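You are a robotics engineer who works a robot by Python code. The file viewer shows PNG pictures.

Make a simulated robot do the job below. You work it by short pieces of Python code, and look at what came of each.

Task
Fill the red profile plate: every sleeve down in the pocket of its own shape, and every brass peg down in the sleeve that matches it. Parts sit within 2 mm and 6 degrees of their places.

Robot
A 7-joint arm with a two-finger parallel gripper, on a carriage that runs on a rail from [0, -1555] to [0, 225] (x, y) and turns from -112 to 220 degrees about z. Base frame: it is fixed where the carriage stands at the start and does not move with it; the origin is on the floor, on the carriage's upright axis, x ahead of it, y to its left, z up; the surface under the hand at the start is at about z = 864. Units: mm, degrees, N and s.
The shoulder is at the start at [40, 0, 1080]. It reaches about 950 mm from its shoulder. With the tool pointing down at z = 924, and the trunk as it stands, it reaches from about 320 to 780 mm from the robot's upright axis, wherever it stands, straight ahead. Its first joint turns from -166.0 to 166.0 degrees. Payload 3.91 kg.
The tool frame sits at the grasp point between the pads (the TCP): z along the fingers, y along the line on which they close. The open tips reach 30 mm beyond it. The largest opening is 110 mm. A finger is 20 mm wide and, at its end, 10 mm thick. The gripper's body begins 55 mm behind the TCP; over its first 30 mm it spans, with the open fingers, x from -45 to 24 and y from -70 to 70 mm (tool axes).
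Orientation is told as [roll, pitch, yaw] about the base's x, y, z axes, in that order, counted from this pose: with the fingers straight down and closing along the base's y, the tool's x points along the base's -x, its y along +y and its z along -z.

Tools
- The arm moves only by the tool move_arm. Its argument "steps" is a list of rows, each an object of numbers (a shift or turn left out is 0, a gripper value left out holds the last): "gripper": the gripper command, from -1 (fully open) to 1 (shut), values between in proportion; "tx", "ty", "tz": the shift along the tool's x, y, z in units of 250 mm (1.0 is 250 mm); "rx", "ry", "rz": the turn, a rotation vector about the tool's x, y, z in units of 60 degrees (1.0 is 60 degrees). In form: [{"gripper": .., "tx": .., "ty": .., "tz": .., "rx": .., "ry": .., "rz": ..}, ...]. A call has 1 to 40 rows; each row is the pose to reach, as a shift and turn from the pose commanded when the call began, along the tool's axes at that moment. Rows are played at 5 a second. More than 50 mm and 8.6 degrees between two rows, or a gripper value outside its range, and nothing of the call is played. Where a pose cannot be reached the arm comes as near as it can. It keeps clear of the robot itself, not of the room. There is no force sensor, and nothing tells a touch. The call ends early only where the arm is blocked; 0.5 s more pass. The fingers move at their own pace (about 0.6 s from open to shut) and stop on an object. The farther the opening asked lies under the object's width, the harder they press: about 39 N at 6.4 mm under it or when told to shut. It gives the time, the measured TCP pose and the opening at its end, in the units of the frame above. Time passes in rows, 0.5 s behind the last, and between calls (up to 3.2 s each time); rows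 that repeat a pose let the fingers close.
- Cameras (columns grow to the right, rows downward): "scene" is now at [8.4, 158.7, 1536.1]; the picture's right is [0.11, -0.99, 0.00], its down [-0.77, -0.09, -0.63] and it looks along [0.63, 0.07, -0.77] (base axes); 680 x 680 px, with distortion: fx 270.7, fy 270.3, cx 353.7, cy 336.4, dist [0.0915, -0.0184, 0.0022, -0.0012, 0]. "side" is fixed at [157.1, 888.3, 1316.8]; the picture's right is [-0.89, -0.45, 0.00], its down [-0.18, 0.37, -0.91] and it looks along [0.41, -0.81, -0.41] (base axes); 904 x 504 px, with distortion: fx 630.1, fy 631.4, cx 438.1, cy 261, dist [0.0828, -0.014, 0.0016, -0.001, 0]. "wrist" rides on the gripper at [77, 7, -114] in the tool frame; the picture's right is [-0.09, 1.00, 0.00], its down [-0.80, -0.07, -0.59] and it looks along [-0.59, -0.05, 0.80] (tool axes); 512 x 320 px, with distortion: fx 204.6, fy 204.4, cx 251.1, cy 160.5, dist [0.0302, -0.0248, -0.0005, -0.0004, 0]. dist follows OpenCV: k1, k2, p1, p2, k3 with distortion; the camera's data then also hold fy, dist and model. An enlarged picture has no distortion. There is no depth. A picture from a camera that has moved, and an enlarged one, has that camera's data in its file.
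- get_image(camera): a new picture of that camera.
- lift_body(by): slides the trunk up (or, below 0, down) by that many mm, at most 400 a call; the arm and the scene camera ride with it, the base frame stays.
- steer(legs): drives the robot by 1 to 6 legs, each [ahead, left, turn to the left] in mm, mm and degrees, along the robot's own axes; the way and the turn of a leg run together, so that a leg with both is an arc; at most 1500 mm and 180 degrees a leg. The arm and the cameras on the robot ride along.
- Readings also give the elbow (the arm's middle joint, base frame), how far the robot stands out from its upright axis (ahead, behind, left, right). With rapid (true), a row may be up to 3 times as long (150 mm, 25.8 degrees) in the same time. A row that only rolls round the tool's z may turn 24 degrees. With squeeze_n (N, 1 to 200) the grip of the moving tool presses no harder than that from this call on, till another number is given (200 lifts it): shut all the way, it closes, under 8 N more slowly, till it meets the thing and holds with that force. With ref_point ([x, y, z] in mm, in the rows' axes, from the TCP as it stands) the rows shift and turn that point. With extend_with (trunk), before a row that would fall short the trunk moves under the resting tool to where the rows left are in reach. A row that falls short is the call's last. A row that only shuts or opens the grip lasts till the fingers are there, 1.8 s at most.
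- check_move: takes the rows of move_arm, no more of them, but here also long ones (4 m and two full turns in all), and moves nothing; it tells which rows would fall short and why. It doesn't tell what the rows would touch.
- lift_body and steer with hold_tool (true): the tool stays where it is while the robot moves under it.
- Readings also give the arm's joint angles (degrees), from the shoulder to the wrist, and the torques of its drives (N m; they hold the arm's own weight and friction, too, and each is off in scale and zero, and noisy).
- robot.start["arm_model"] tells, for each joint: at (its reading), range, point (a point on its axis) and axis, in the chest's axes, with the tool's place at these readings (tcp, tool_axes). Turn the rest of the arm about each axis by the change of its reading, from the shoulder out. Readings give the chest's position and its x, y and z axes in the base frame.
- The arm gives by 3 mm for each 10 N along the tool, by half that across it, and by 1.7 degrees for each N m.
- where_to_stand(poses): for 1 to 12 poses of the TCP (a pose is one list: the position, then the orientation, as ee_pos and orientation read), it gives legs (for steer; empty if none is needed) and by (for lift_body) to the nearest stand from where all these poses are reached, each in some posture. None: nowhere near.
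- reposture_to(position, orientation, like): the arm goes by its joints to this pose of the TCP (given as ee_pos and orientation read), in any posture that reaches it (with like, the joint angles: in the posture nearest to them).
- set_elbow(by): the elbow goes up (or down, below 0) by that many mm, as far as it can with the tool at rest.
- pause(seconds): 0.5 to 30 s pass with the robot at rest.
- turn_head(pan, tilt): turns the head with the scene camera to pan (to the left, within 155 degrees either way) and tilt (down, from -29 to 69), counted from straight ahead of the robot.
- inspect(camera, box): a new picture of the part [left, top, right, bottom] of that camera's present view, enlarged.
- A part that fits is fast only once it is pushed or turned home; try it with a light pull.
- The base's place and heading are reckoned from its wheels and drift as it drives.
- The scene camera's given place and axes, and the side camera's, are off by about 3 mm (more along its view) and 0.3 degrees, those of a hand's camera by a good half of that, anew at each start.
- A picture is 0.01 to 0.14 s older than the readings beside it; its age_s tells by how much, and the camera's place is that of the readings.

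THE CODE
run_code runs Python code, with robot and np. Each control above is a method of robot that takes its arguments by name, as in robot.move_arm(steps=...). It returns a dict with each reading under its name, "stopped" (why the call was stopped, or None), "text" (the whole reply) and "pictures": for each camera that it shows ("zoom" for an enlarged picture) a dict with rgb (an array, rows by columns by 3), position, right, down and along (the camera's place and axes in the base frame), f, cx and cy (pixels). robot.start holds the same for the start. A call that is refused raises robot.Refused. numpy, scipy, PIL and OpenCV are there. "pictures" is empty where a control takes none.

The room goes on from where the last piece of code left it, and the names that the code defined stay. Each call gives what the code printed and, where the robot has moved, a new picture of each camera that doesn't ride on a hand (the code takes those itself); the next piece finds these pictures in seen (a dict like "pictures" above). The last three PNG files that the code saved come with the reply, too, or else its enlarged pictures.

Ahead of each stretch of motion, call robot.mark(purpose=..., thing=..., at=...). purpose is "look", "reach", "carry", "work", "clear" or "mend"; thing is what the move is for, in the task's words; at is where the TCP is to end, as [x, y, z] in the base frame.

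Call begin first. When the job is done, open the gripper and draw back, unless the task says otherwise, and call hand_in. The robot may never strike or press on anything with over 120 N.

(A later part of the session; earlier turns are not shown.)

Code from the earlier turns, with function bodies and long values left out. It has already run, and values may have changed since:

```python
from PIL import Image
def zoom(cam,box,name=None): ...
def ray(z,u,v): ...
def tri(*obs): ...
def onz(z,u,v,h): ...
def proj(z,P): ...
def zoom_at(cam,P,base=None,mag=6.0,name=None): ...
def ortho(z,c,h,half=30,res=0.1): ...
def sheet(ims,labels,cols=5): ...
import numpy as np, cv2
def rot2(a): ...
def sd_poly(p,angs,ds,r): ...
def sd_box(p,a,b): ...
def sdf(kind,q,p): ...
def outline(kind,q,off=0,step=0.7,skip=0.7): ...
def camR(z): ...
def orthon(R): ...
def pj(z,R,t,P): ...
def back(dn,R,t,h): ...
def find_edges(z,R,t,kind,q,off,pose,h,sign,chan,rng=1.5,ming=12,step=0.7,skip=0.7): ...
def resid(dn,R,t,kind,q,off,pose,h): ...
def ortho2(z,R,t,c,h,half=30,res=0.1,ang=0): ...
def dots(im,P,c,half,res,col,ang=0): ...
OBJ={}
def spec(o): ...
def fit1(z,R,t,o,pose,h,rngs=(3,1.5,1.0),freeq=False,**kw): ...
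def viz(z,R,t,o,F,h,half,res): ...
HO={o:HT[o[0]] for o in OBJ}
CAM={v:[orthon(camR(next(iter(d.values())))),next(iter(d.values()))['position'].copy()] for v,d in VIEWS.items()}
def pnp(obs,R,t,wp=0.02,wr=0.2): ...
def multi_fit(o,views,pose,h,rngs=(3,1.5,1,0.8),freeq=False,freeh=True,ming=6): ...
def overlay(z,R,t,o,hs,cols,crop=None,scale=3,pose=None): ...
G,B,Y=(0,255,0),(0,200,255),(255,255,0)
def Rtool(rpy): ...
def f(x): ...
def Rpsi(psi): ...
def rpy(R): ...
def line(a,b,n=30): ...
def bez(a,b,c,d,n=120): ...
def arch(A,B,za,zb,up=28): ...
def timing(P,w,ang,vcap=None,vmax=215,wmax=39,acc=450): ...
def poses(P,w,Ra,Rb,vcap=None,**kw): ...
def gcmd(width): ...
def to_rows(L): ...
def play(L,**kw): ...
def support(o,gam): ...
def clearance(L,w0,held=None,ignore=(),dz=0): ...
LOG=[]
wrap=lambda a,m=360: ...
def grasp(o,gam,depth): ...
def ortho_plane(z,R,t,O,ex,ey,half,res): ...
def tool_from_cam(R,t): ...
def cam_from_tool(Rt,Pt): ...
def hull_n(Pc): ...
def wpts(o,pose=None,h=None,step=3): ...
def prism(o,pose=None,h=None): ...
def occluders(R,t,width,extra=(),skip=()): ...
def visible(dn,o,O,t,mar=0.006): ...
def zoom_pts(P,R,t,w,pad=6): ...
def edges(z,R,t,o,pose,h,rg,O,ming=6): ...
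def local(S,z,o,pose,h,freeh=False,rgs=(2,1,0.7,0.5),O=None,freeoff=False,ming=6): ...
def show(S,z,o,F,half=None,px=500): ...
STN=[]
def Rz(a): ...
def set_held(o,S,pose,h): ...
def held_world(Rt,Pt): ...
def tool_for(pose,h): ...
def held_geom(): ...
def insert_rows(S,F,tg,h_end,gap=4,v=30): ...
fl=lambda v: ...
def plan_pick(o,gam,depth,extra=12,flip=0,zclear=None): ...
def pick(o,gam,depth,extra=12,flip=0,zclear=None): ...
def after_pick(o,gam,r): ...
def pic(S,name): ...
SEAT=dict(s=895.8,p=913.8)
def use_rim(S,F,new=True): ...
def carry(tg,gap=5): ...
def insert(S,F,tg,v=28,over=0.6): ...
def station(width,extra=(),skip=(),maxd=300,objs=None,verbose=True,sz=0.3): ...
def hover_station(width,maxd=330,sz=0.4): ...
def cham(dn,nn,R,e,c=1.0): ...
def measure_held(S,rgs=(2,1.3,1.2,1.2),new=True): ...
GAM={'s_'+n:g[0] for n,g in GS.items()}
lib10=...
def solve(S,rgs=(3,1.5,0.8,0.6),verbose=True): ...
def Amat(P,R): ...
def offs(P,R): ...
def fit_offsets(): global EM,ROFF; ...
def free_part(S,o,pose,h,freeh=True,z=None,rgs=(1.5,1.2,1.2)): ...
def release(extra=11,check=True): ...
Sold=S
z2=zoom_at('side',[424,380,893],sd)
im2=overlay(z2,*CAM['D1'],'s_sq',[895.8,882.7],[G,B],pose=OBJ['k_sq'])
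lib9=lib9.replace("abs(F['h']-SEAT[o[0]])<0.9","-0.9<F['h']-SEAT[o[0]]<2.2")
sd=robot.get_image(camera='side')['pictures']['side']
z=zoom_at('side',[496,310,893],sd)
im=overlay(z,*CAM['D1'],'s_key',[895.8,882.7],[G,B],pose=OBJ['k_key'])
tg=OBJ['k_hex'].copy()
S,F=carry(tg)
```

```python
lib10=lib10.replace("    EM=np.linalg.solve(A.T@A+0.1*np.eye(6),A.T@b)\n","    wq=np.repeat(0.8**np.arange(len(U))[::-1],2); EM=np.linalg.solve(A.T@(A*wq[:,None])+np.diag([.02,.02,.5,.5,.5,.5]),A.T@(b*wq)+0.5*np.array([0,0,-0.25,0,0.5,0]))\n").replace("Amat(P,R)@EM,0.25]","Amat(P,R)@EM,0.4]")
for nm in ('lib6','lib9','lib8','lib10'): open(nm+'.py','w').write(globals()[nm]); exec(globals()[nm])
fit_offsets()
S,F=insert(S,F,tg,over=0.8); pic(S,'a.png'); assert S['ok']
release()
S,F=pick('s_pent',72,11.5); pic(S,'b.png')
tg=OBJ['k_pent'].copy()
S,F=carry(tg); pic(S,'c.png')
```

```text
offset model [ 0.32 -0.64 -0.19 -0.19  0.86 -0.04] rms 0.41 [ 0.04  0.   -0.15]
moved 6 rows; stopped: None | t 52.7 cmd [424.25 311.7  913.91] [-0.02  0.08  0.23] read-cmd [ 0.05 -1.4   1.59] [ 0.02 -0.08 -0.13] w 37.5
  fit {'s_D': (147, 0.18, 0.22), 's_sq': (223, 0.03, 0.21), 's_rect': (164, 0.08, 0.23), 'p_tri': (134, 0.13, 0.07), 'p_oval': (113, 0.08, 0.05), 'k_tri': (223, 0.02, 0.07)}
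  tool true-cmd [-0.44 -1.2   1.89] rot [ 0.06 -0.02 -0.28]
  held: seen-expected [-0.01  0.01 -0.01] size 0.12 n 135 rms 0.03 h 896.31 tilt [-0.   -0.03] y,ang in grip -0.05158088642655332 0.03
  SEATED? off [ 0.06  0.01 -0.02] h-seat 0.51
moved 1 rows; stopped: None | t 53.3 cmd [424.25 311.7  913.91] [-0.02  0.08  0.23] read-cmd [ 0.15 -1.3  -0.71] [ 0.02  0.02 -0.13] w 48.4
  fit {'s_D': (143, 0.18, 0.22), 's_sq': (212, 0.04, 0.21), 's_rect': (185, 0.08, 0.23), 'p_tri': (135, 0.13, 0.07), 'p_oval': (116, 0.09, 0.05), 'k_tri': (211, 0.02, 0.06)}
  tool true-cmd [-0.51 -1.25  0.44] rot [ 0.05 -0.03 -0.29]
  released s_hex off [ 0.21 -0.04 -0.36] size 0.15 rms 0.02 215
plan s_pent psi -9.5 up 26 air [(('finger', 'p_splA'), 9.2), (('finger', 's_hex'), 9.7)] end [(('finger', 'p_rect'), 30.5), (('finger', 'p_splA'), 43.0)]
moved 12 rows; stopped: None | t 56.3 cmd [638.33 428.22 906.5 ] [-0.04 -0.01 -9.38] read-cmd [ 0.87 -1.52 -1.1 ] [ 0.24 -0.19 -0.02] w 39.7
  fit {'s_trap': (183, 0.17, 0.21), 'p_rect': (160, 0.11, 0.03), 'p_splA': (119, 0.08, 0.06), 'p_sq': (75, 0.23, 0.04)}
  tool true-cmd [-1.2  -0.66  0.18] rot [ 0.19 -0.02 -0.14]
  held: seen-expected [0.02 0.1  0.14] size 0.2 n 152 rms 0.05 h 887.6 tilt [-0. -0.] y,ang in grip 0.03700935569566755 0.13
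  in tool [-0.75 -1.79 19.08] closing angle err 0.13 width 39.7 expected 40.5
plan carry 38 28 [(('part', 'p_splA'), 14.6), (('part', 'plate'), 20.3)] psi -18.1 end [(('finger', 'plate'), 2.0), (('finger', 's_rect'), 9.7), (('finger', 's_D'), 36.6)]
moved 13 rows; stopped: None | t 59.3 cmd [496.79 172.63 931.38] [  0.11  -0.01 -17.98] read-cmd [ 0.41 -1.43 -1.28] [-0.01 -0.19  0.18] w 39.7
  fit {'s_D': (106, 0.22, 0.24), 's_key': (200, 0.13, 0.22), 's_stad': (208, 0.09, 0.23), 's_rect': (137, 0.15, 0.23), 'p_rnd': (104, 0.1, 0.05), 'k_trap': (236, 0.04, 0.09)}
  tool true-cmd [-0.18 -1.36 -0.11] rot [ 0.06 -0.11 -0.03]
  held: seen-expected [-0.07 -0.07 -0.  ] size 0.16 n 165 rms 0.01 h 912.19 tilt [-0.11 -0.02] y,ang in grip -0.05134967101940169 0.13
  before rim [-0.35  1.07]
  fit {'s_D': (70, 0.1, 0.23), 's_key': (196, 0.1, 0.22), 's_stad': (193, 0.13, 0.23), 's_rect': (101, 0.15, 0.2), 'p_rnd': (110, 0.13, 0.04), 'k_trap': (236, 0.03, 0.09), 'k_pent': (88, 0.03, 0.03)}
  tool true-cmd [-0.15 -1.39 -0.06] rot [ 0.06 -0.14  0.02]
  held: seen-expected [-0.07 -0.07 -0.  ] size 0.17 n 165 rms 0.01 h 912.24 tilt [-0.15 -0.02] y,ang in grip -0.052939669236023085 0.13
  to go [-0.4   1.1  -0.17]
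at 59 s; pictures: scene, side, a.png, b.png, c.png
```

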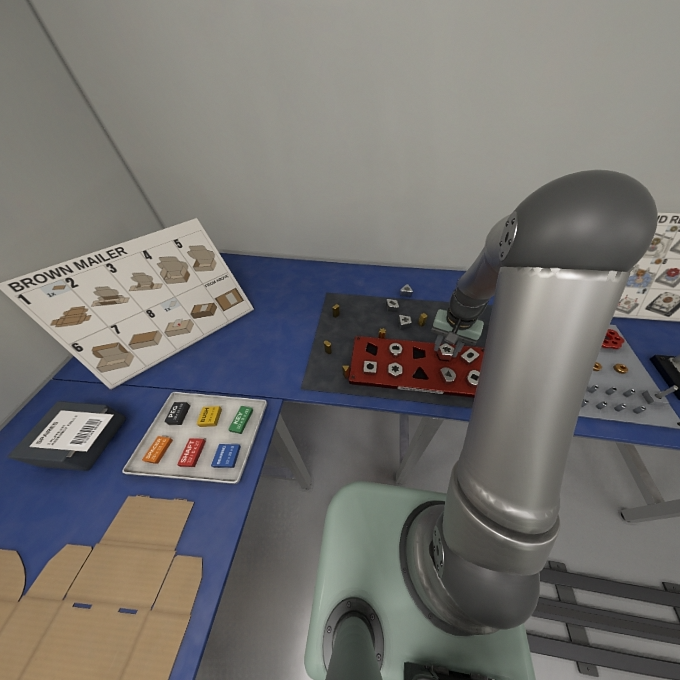

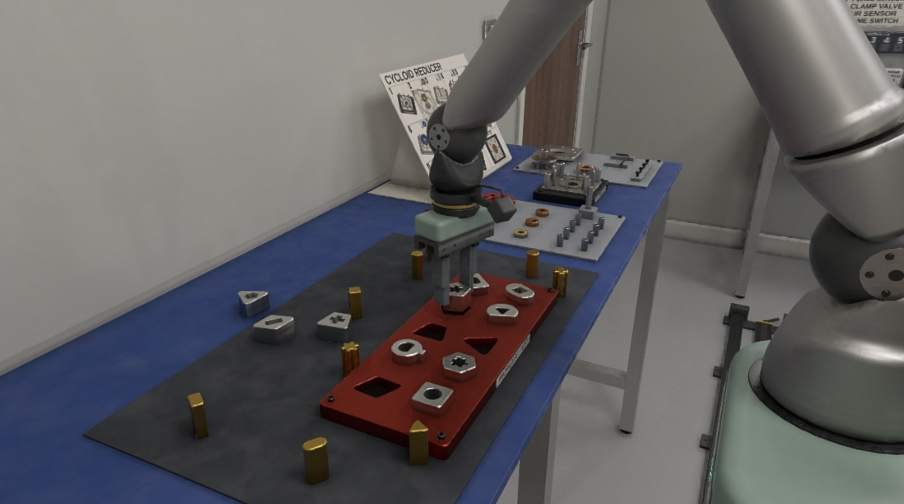

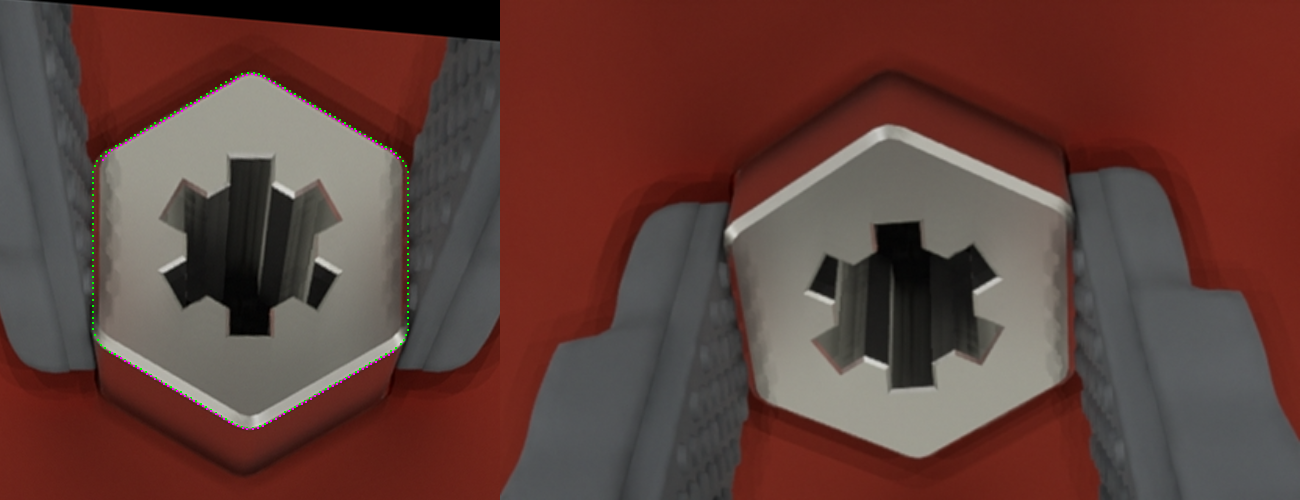

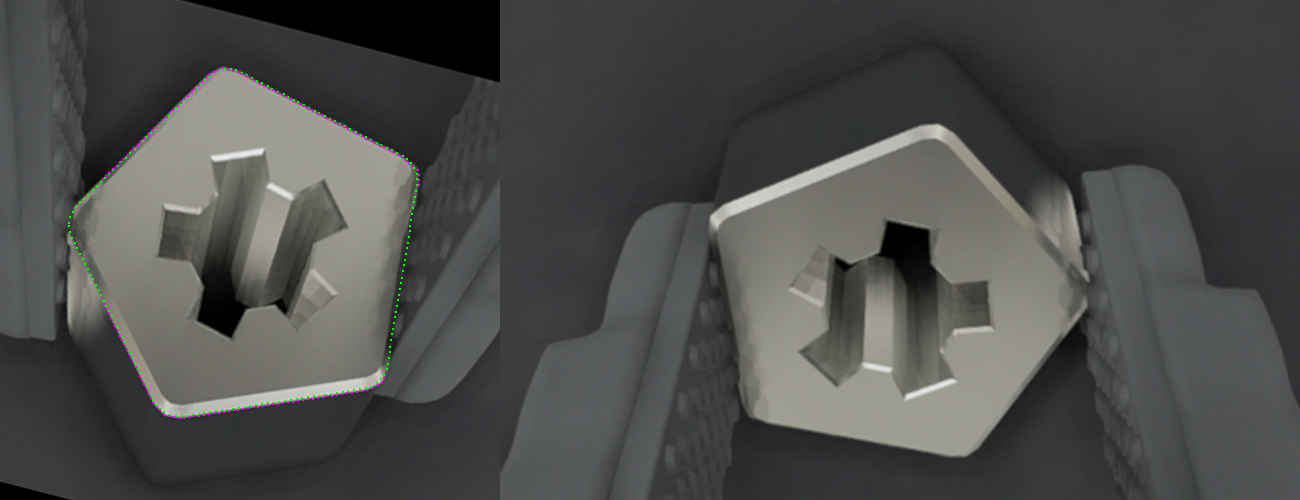

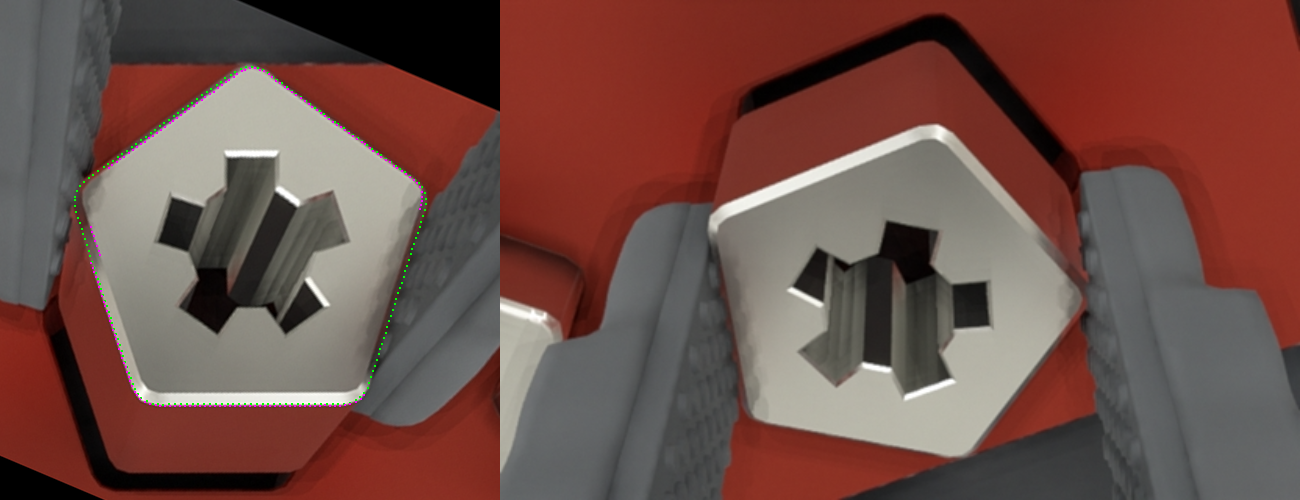

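```python
fit_offsets()
S,F=insert(S,F,tg,over=0.8); pic(S,'a.png'); assert S['ok']
release()
S,F=pick('s_trap',0,11.5,extra=9); pic(S,'b.png')
tg=OBJ['k_trap'].copy()
S,F=carry(tg); pic(S,'c.png')
```

```text
offset model [ 0.11 -0.9   0.06 -0.11  0.63 -0.04] rms 0.54 [ 0.05 -0.01 -0.14]
moved 6 rows; stopped: None | t 60.9 cmd [496.45 173.74 914.15] [  0.04   0.12 -18.15] read-cmd [ 0.65 -1.24  1.15] [-0.04 -0.32  0.25] w 39.7
  fit {'s_rh': (36, 0.09, 0.22), 's_D': (105, 0.19, 0.23), 's_key': (157, 0.22, 0.22), 's_stad': (206, 0.11, 0.23), 's_rect': (110, 0.13, 0.22), 'p_rnd': (74, 0.07, 0.05), 'k_trap': (236, 0.04, 0.03)}
  tool true-cmd [-0.29 -1.15  0.83] rot [ 0.11 -0.12  0.06]
  held: seen-expected [-0.07 -0.06 -0.  ] size 0.15 n 159 rms 0.01 h 895.89 tilt [ 0.03 -0.05] y,ang in grip -0.046308704477873525 0.13
  SEATED? off [-0.15  0.26  0.05] h-seat 0.09
moved 1 rows; stopped: None | t 61.5 cmd [496.45 173.74 914.15] [  0.04   0.12 -18.15] read-cmd [ 0.25 -0.34  0.35] [-0.04 -0.22 -0.25] w 50.5
  fit {'s_rh': (53, 0.36, 0.22), 's_D': (111, 0.13, 0.23), 's_key': (176, 0.18, 0.22), 's_stad': (209, 0.18, 0.22), 's_rect': (101, 0.11, 0.21), 'p_rnd': (74, 0.04, 0.06), 'k_trap': (236, 0.03, 0.06)}
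  tool true-cmd [-0.25 -0.6  -0.23] rot [ 0.05 -0.13 -0.38]
  released s_pent off [-0.04  0.3  -0.12] size 0.15 rms 0.01 218
plan s_trap psi 8.7 up 26 air [(('finger', 'p_sq'), 7.3), (('finger', 's_pent'), 11.1)] end [(('finger', 'p_sq'), 7.3), (('finger', 'p_splA'), 41.5)]
moved 10 rows; stopped: None | t 64.3 cmd [623.06 281.49 906.5 ] [-0.05  0.02  8.81] read-cmd [ 0.64 -0.69  0.3 ] [-0.15 -0.02 -0.01] w 34.8
  fit {'p_splA': (119, 0.09, 0.06), 'p_sq': (134, 0.02, 0.05)}
  tool true-cmd [-0.39 -1.5   0.29] rot [ 0.02 -0.06 -0.1 ]
  held: seen-expected [ 0.07 -0.69  0.25] size 0.3 n 148 rms 0.04 h 887.6 tilt [-0. -0.] y,ang in grip -0.12756980065146206 0.21
  in tool [ 0.18 -0.18 19.19] closing angle err 0.21 width 34.8 expected 35.6
plan carry 22 24 [(('finger', 'p_sq'), 17.1), (('part', 'p_sq'), 19.1)] psi -0.2 end [(('finger', 'plate'), 2.2), (('finger', 's_pent'), 15.6), (('finger', 's_key'), 17.7)]
moved 8 rows; stopped: None | t 66.4 cmd [497.09 241.54 931.49] [-0.1  -0.03 -0.07] read-cmd [ 0.11 -0.84 -0.59] [-0.    0.03  0.07] w 34.8
  fit {'s_hex': (119, 0.04, 0.22), 's_pent': (187, 0.17, 0.22), 's_D': (154, 0.15, 0.23), 's_key': (184, 0.12, 0.22), 's_sq': (130, 0.08, 0.21), 's_stad': (187, 0.08, 0.22), 's_rect': (190, 0.1, 0.24), 'p_splA': (49, 0.16, 0.05), 'k_rh': (221, 0.01, -0.0), 'k_tri': (142, 0.01, 0.03)}
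  tool true-cmd [-0.75 -1.33  0.67] rot [ 0.08 -0.03 -0.08]
  held: seen-expected [-0.04  0.03  0.02] size 0.28 n 154 rms 0.04 h 912.97 tilt [-0.02 -0.02] y,ang in grip -0.09945595346020973 0.23
  before rim [0.26 0.35]
  fit {'s_hex': (119, 0.12, 0.23), 's_pent': (183, 0.19, 0.23), 's_D': (127, 0.16, 0.21), 's_key': (182, 0.13, 0.22), 's_sq': (129, 0.04, 0.2), 's_stad': (153, 0.15, 0.21), 's_rect': (117, 0.19, 0.22), 'p_splA': (50, 0.21, 0.05), 'k_rh': (222, 0.02, -0.02), 'k_tri': (138, 0.03, 0.14), 'k_trap': (69, 0.03, 0.03)}
  tool true-cmd [-0.5  -1.2   0.66] rot [ 0.04 -0.01 -0.01]
  held: seen-expected [-0.04  0.03  0.02] size 0.28 n 154 rms 0.04 h 912.96 tilt [-0.01  0.02] y,ang in grip -0.09884976370219563 0.23
  to go [ 0.02  0.23 -0.15]
at 66 s; pictures: scene, side, a.png, b.png, c.png
```

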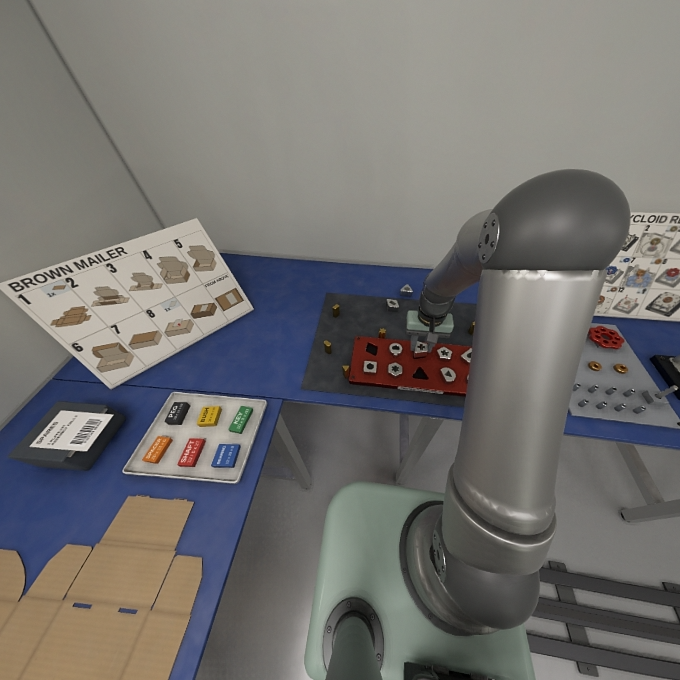

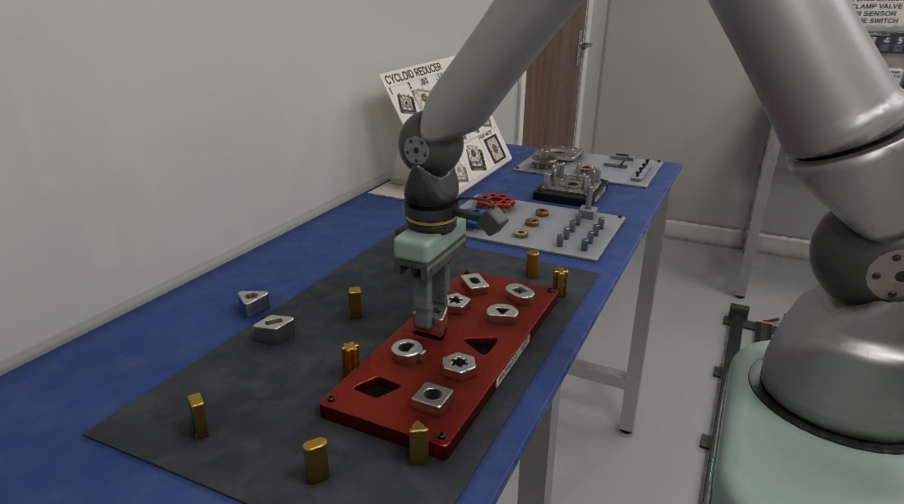

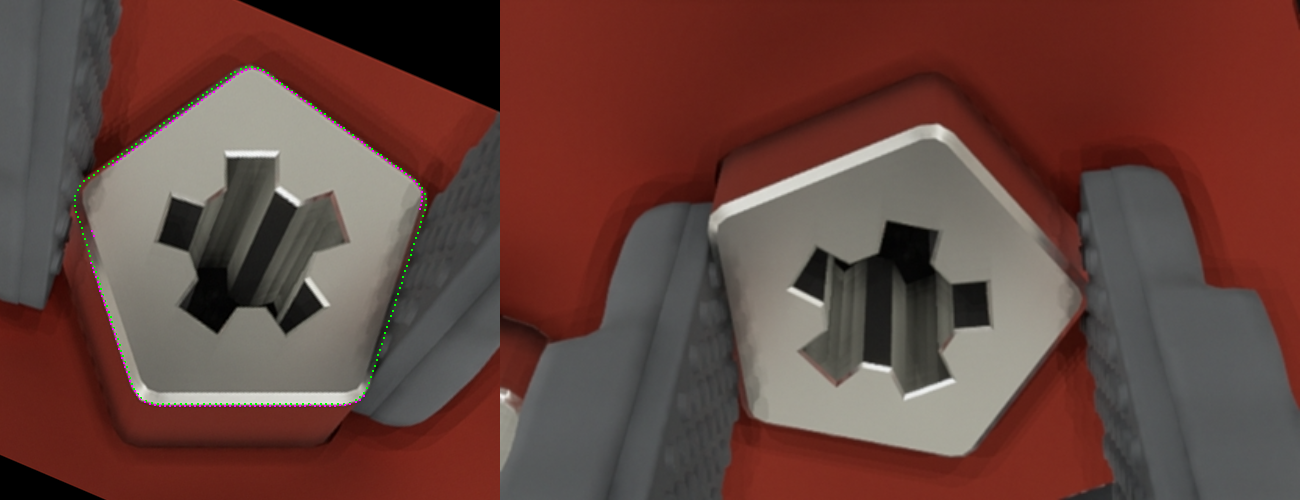

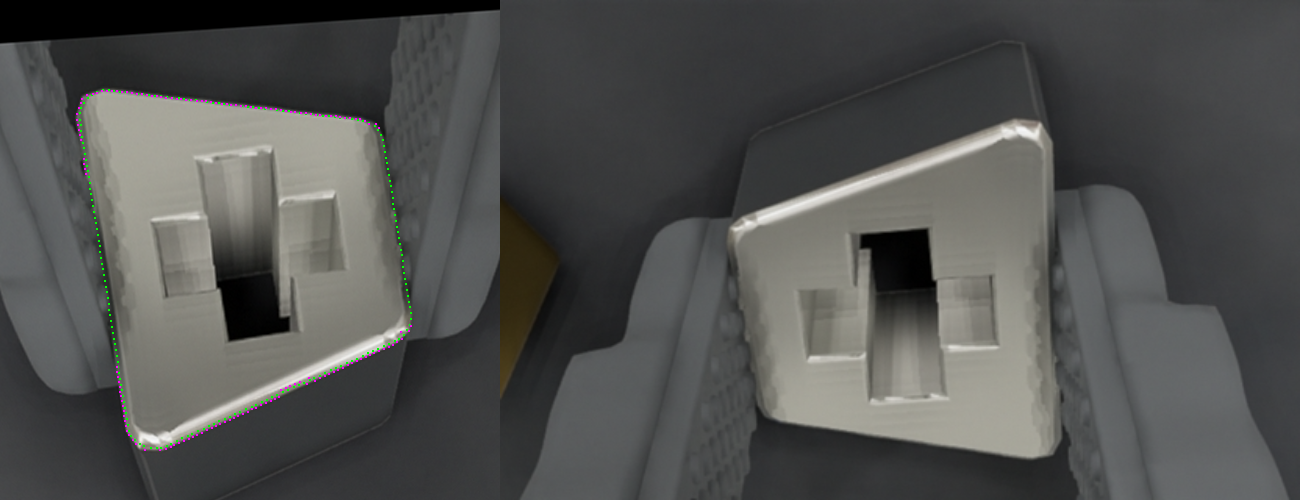

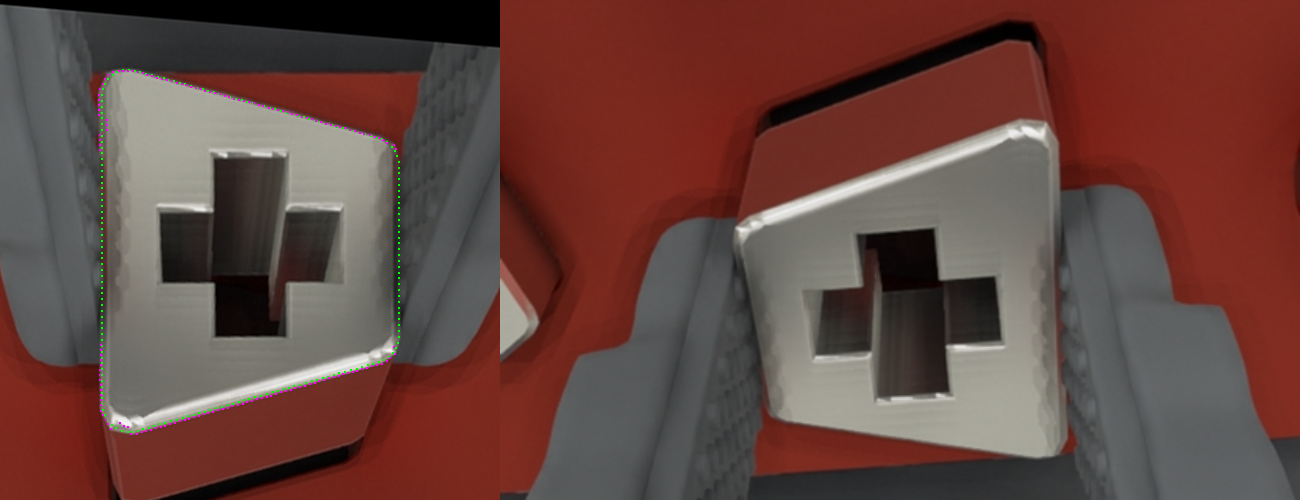

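```python
fit_offsets()
S,F=insert(S,F,tg,over=0.7); pic(S,'a.png'); assert S['ok']
release()
L,P=plan_pick('s_tri',120,11.5); c=robot.check_move(steps=to_rows(L)); print(c['text']); assert 'every row is in reach' in c['text']
S,F=pick('s_tri',120,11.5); pic(S,'b.png')
```

```text
offset model [ 0.12 -0.98  0.01 -0.09  0.62 -0.09] rms 0.55 [ 0.05 -0.01 -0.13]
moved 6 rows; stopped: None | t 67.7 cmd [497.11 241.76 913.63] [-0.08 -0.03 -0.22] read-cmd [ 0.79 -0.96  0.87] [0.08 0.03 0.22] w 34.8
  fit {'s_hex': (118, 0.04, 0.22), 's_pent': (199, 0.14, 0.22), 's_D': (167, 0.11, 0.23), 's_key': (193, 0.1, 0.22), 's_stad': (115, 0.1, 0.21), 's_rect': (191, 0.11, 0.23), 'k_rh': (229, 0.01, 0.0), 'k_tri': (140, 0.01, 0.03)}
  tool true-cmd [-0.62 -1.12  1.71] rot [ 0.02 -0.03  0.1 ]
  held: seen-expected [-0.03  0.02  0.02] size 0.29 n 154 rms 0.04 h 896.15 tilt [-0.01  0.02] y,ang in grip -0.10312060527214668 0.23
  SEATED? off [-0.1   0.07  0.11] h-seat 0.35
moved 1 rows; stopped: None | t 68.6 cmd [497.11 241.76 913.63] [-0.08 -0.03 -0.22] read-cmd [-0.21 -1.06 -1.53] [0.08 0.13 0.22] w 45.9
  fit {'s_hex': (118, 0.04, 0.22), 's_pent': (184, 0.12, 0.22), 's_D': (163, 0.1, 0.23), 's_key': (194, 0.1, 0.22), 's_stad': (116, 0.14, 0.21), 's_rect': (191, 0.11, 0.23), 'k_rh': (228, 0.01, -0.0), 'k_tri': (139, 0.01, 0.03)}
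  tool true-cmd [-0.6  -1.1   0.23] rot [ 0.06 -0.05  0.09]
  released s_trap off [-0.03  0.04  0.3 ] size 0.26 rms 0.03 231
plan s_tri psi 24.9 up 26 air [(('finger', 'p_sq'), 10.2), (('finger', 's_trap'), 10.3)] end [(('finger', 's_rh'), 32.3), (('finger', 'plate'), 99)]
every row is in reach
plan s_tri psi 24.9 up 26 air [(('finger', 'p_sq'), 10.2), (('finger', 's_trap'), 10.3)] end [(('finger', 's_rh'), 32.3), (('finger', 'plate'), 99)]
moved 13 rows; stopped: None | t 71.9 cmd [775.63 279.55 904.5 ] [-0.04  0.03 25.05] read-cmd [ 0.47 -1.95 -1.  ] [-0.16 -0.03 -0.05] w 38.8
  fit {'s_rh': (180, 0.14, 0.24)}
  tool true-cmd [-0.55 -1.87  0.32] rot [-0.   -0.06 -0.07]
  held: seen-expected [1.83 0.14 0.12] size 0.33 n 152 rms 0.03 h 885.6 tilt [-0. -0.] y,ang in grip -0.08506153631458595 0.06
  in tool [-1.96 -4.85 19.23] closing angle err 0.06 width 38.8 expected 39.0
at 72 s; pictures: scene, side, a.png, b.png
```

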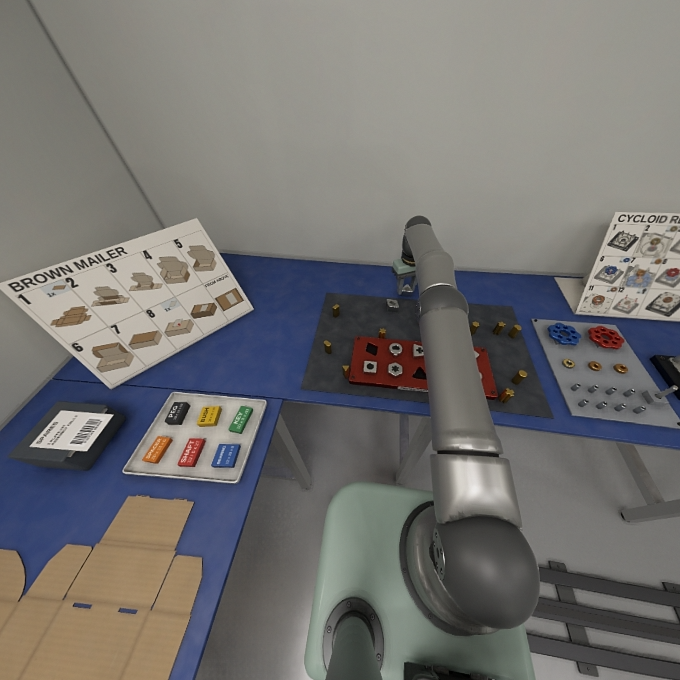

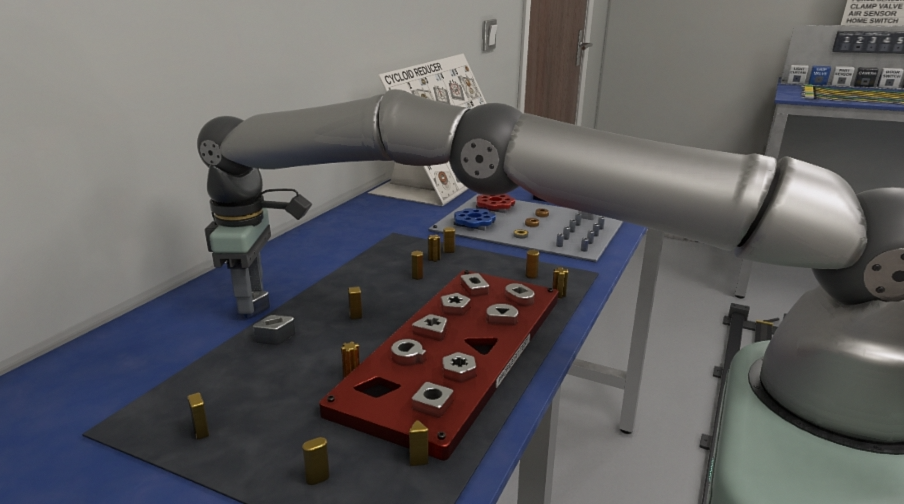

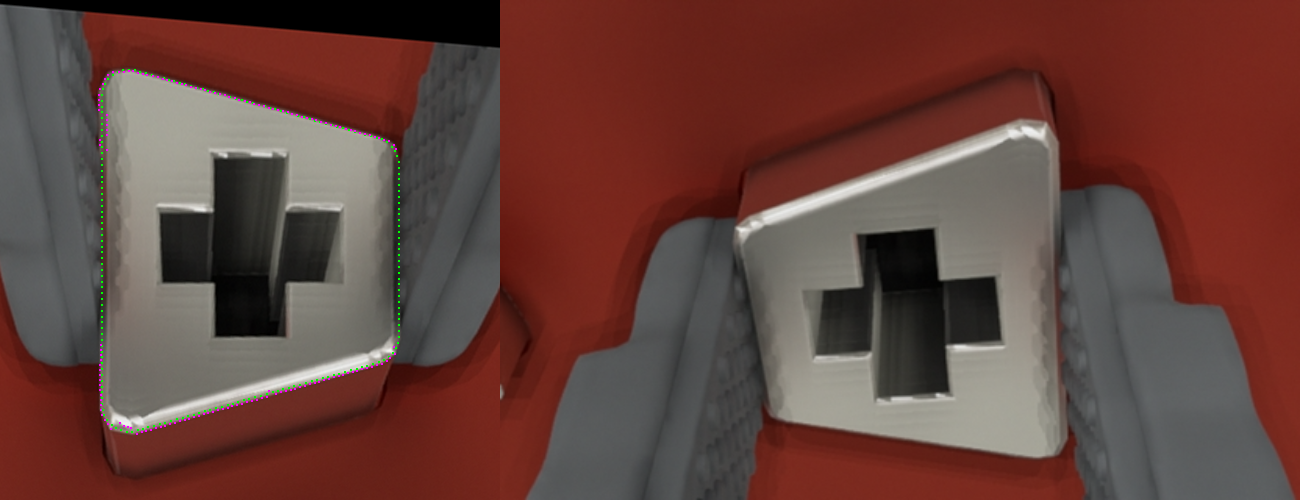

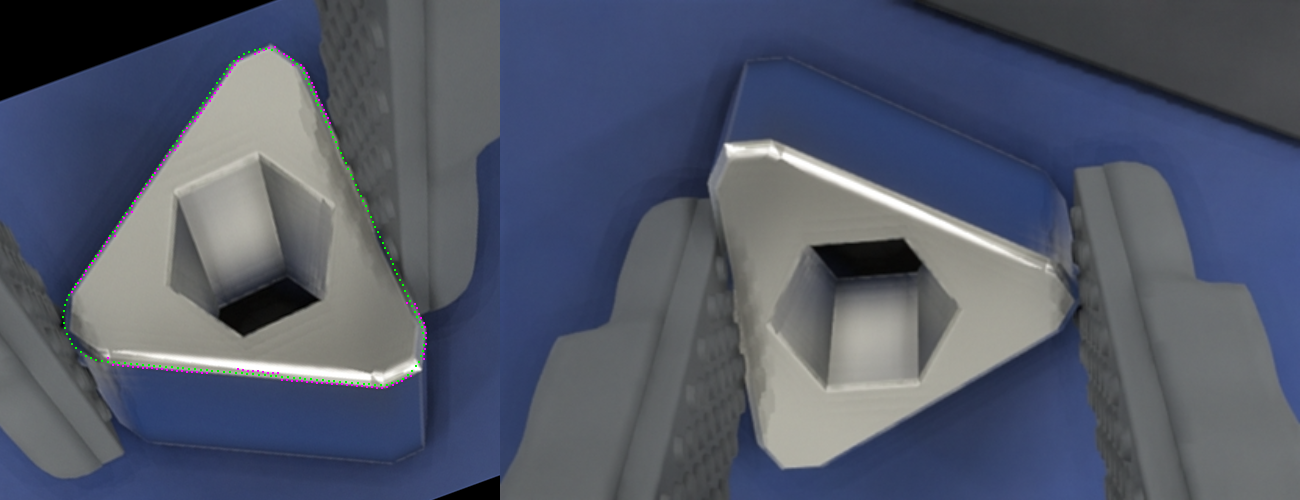

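```python
tg=OBJ['k_tri'].copy()
S,F=carry(tg); pic(S,'c.png')
```

```text
plan carry 38 28 [(('part', 's_trap'), 10.2), (('part', 'p_sq'), 12.6)] psi 29.9 end [(('finger', 'plate'), 2.2), (('finger', 's_hex'), 12.8), (('finger', 's_D'), 21.4)]
moved 14 rows; stopped: None | t 75.1 cmd [420.6  245.01 931.52] [-0.1   0.01 30.07] read-cmd [ 0.1  -0.61 -0.42] [ 0.   -0.01  0.13] w 38.8
  fit {'s_hex': (103, 0.15, 0.19), 's_pent': (175, 0.14, 0.23), 's_D': (189, 0.18, 0.23), 's_sq': (82, 0.02, 0.22), 's_stad': (200, 0.09, 0.23), 's_rect': (194, 0.07, 0.23), 'p_tri': (96, 0.12, 0.06)}
  tool true-cmd [-1.43 -1.54  0.57] rot [ 0.14 -0.01 -0.04]
  held: seen-expected [ 0.33 -0.01 -0.01] size -0.18 n 165 rms 0.03 h 912.87 tilt [ 0.   -0.09] y,ang in grip -0.2583145666921465 0.05
  before rim [0.75 0.14]
  fit {'s_hex': (103, 0.29, 0.2), 's_pent': (134, 0.15, 0.22), 's_D': (189, 0.26, 0.23), 's_sq': (82, 0.14, 0.2), 's_stad': (178, 0.08, 0.23), 's_rect': (195, 0.14, 0.23), 'p_tri': (91, 0.27, 0.06), 'k_tri': (80, 0.09, 0.02)}
  tool true-cmd [-1.26 -1.29  0.55] rot [ 0.08  0.04 -0.09]
  held: seen-expected [ 0.33 -0.01 -0.01] size -0.18 n 165 rms 0.03 h 912.84 tilt [ 0.05 -0.03] y,ang in grip -0.25831743000917257 0.05
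  to go [ 0.61 -0.08 -0.03]
at 75 s; pictures: scene, side, c.png
```

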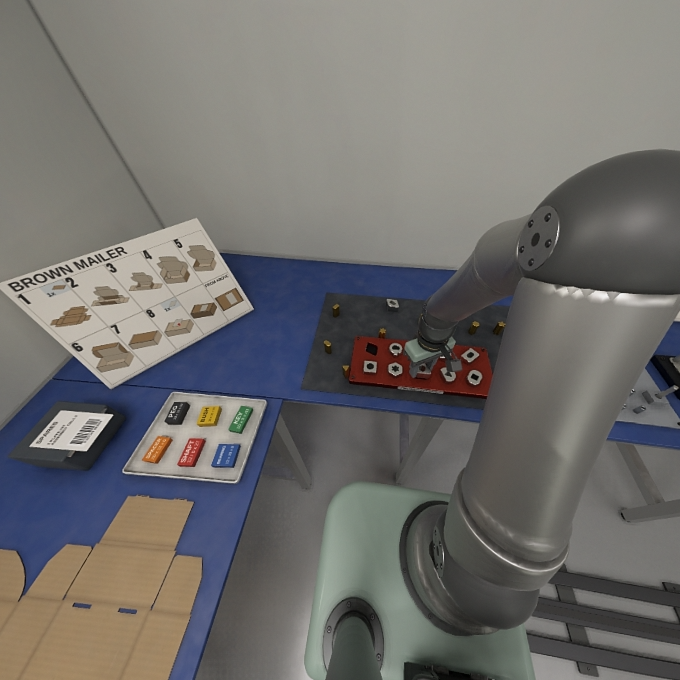

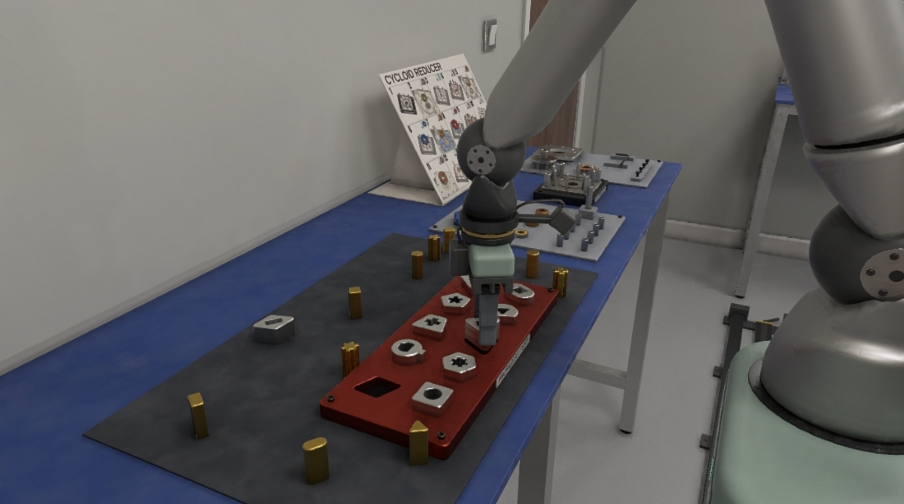

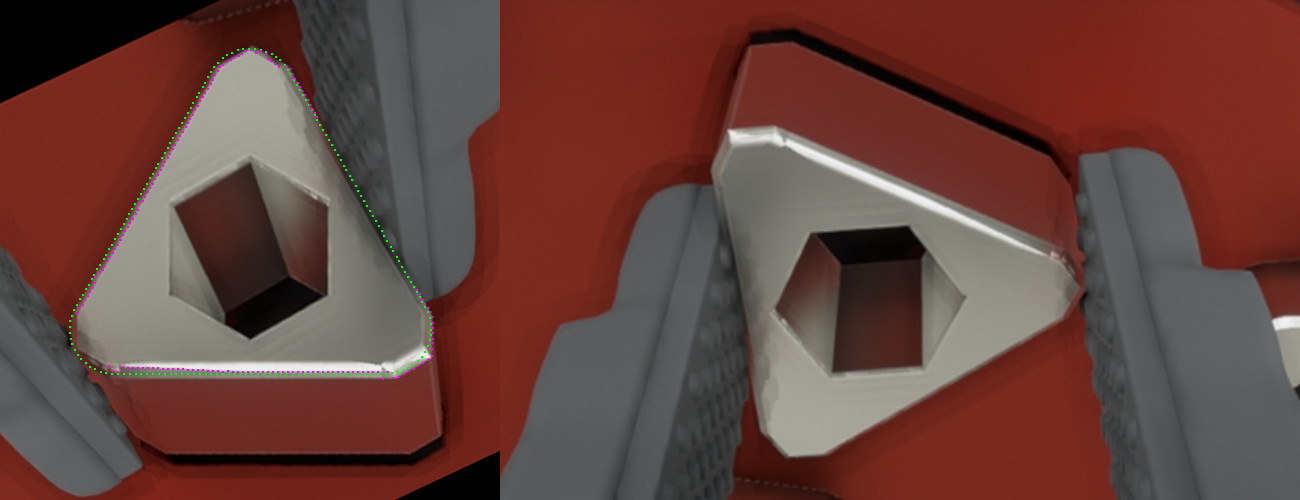

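```python
def ov_check(S,o,pose,h,k,hb,do=0.25,scale=3):
    z=S['zh']; im=cv2.resize(z['rgb'],None,fx=scale,fy=scale,interpolation=cv2.INTER_CUBIC); im=(255*(im/255.)**0.7).astype(np.uint8)
    def draw(o,pose,h,off,col):
        kind,q=spec(o)[:2]; p,_=outline(kind,q,off,0.7,0); p=p@rot2(pose[2]).T+pose[:2]
        for u,v in (pj(z,S['R'],S['t'],np.c_[p,np.full(len(p),h)])+0.5)*scale-0.5: cv2.circle(im,(int(round(u)),int(round(v))),1,col,-1)
    draw(o,pose,h,do,G); draw(o,pose,h-hb,do,B)
    for a in k: draw(*a,Y)
    return im
pose0,h0,_=held_world(S['Rt'],S['Pt'])
Image.fromarray(ov_check(S,'s_tri',pose0,h0,[('k_tri',OBJ['k_tri'],HO['k_tri'],0.45)],24)).save('a.png')
print(pose0,h0,tg-pose0)
```

```text
[ 423.47  240.49 -179.96] 912.8446513829127 [  0.93  -0.09 359.96]
at 75 s; pictures: a.png
```

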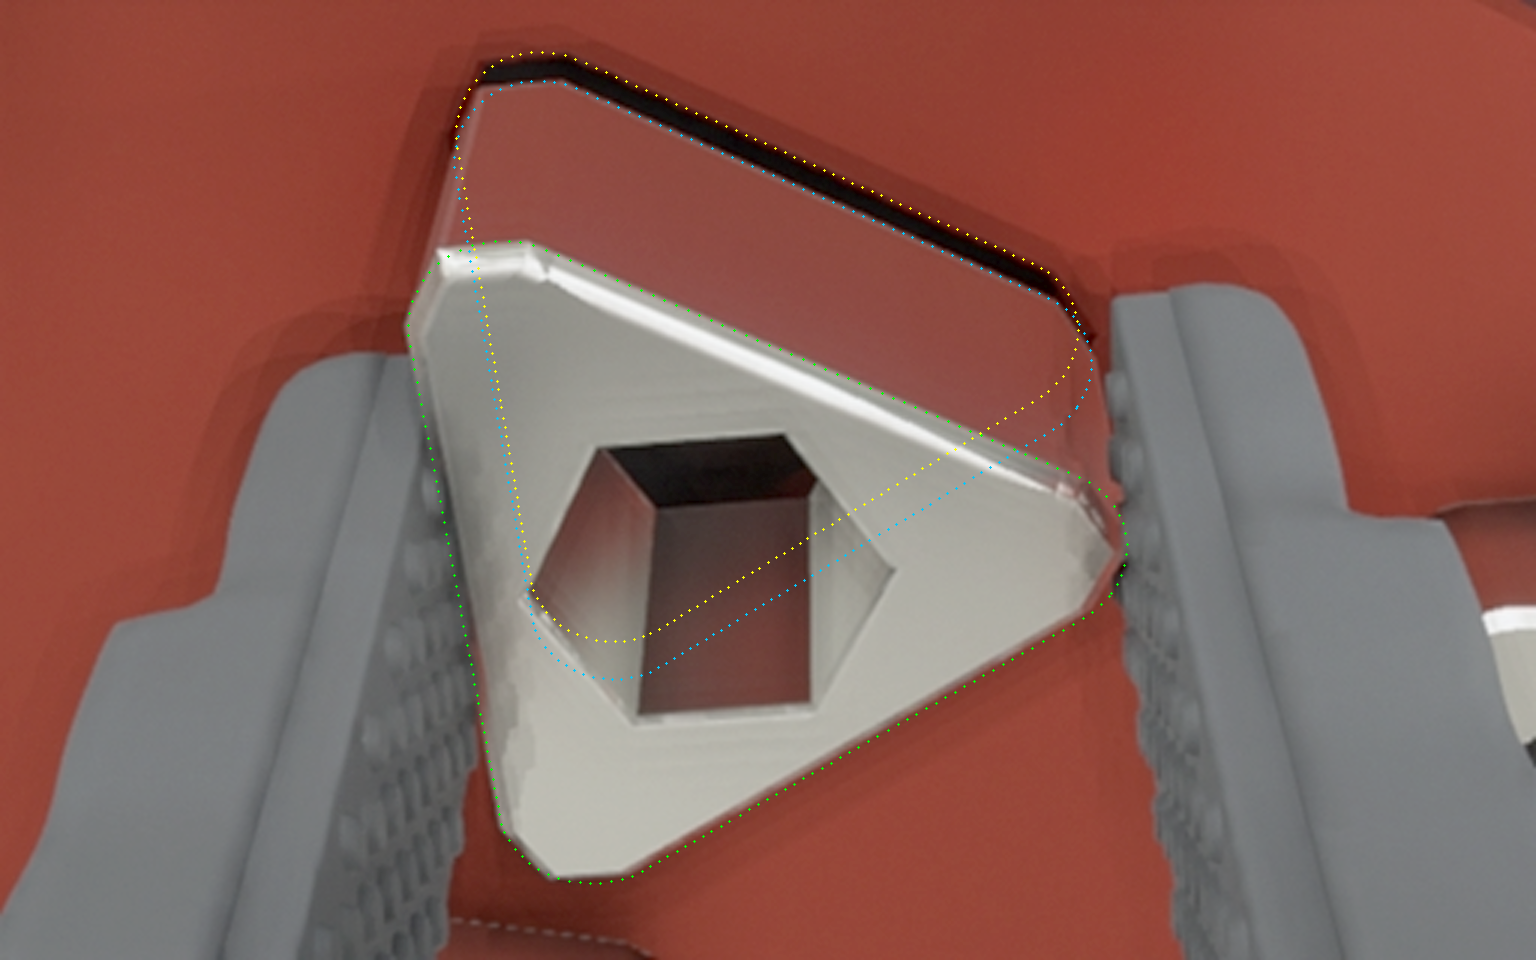

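```python
F['pose']=pose0-[0.06,0,0]; S['togo']=tg-F['pose']; S['togo'][2]=wrap(S['togo'][2])
S,F=insert(S,F,tg,over=0.7); pic(S,'a.png'); assert S['ok']
release(); OBJ['s_tri']=OBJ['k_tri'].copy()
fit_offsets()
S,F=pick('s_rh',110,11.5); pic(S,'b.png')
tg=OBJ['k_rh'].copy(); tg[2]=-25
S,F=carry(tg)
pose0,h0,_=held_world(S['Rt'],S['Pt'])
Image.fromarray(ov_check(S,'s_rh',pose0,h0,[('k_rh',OBJ['k_rh'],HO['k_rh'],0.45)],24)).save('c.png'); print(tg-pose0)
```

```text
moved 6 rows; stopped: None | t 76.4 cmd [421.58 244.94 913.77] [-0.15 -0.02 30.03] read-cmd [-1.58 -0.14  1.93] [0.05 0.02 0.17] w 38.8
  fit {'s_hex': (88, 0.11, 0.19), 's_pent': (132, 0.12, 0.23), 's_D': (194, 0.16, 0.22), 's_stad': (182, 0.13, 0.22), 's_rect': (194, 0.05, 0.23), 'p_tri': (95, 0.16, 0.06), 'p_hex': (64, 0.14, 0.05)}
  tool true-cmd [-1.11 -1.28  2.52] rot [ 0.26  0.05 -0.  ]
  held: seen-expected [ 0.32  0.02 -0.01] size -0.18 n 164 rms 0.05 h 897.06 tilt [ 0.01 -0.18] y,ang in grip -0.22910587511125297 0.05
  SEATED? off [0.54 0.1  0.07] h-seat 1.26
moved 1 rows; stopped: None | t 76.9 cmd [421.58 244.94 913.77] [-0.15 -0.02 30.03] read-cmd [ 0.82 -0.64  0.23] [0.15 0.02 0.17] w 49.6
  fit {'s_pent': (129, 0.2, 0.23), 's_D': (192, 0.18, 0.23), 's_stad': (177, 0.15, 0.22), 's_rect': (193, 0.06, 0.23), 'p_tri': (95, 0.11, 0.06), 'p_hex': (64, 0.15, 0.05)}
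  tool true-cmd [ 0.07 -1.99  0.5 ] rot [ 0.18  0.01 -0.04]
  released s_tri off [ 0.84  0.12 -0.02] size -0.02 rms 0.02 219
offset model [-0.1  -1.26 -0.18  0.09  0.61  0.18] rms 0.53 [ 0.05 -0.01 -0.13]
plan s_rh psi 14.5 up 26 air [(('finger', 's_tri'), 9.7), (('finger', 's_hex'), 12.2)] end [(('finger', 'p_sq'), 70.3), (('finger', 'plate'), 99)]
moved 13 rows; stopped: None | t 80.2 cmd [695.95 324.56 906.5 ] [-0.04  0.02 14.6 ] read-cmd [ 0.45 -1.26  0.2 ] [0.04 0.08 0.  ] w 33.5
  fit {'p_sq': (93, 0.03, 0.05)}
  tool true-cmd [-0.36 -1.21  0.38] rot [ 0.06 -0.02 -0.11]
  held: seen-expected [-0.08 -0.02  0.27] size 0.29 n 129 rms 0.05 h 887.6 tilt [-0. -0.] y,ang in grip -0.057542692237794985 0.25
  in tool [ 0.34 -0.11 19.28] closing angle err 0.25 width 33.5 expected 34.0
plan carry 46 30 [(('part', 'p_splA'), 9.0), (('part', 'plate'), 23.2)] psi -5.2 end [(('finger', 'plate'), 2.3), (('finger', 's_key'), 18.4), (('finger', 'p_splA'), 29.5)]
moved 11 rows; stopped: None | t 82.7 cmd [497.31 381.43 931.58] [-0.04 -0.   -5.12] read-cmd [-0.71 -1.53 -1.58] [-0.26  0.2   0.02] w 33.3
  fit {'s_tri': (143, 0.26, 0.22), 's_hex': (183, 0.14, 0.22), 's_pent': (92, 0.23, 0.23), 's_trap': (179, 0.31, 0.23), 's_key': (203, 0.06, 0.2), 's_sq': (91, 0.11, 0.19), 'p_oval': (117, 0.16, 0.05)}
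  tool true-cmd [-0.86 -0.92  1.1 ] rot [-0.2   0.02 -0.19]
  held: seen-expected [-0.01 -0.01  0.03] size 0.29 n 147 rms 0.07 h 913.4 tilt [0.03 0.24] y,ang in grip -0.06882007690062085 0.28
  before rim [0.31 0.06]
  fit {'s_tri': (72, 0.05, 0.21), 's_hex': (174, 0.17, 0.21), 's_pent': (46, 0.03, 0.22), 's_trap': (85, 0.12, 0.2), 's_key': (202, 0.09, 0.2), 's_sq': (72, 0.36, 0.21), 'p_oval': (76, 0.28, 0.06), 'k_rh': (70, 0.08, 0.01)}
  tool true-cmd [-0.68 -1.14  0.82] rot [-0.2  -0.01 -0.21]
  held: seen-expected [-0.01 -0.01  0.03] size 0.29 n 147 rms 0.07 h 913.12 tilt [0.01 0.24] y,ang in grip -0.06890255896525652 0.28
  to go [0.12 0.28 0.06]
[0.11 0.27 0.09]
at 83 s; pictures: scene, side, a.png, b.png, c.png
```

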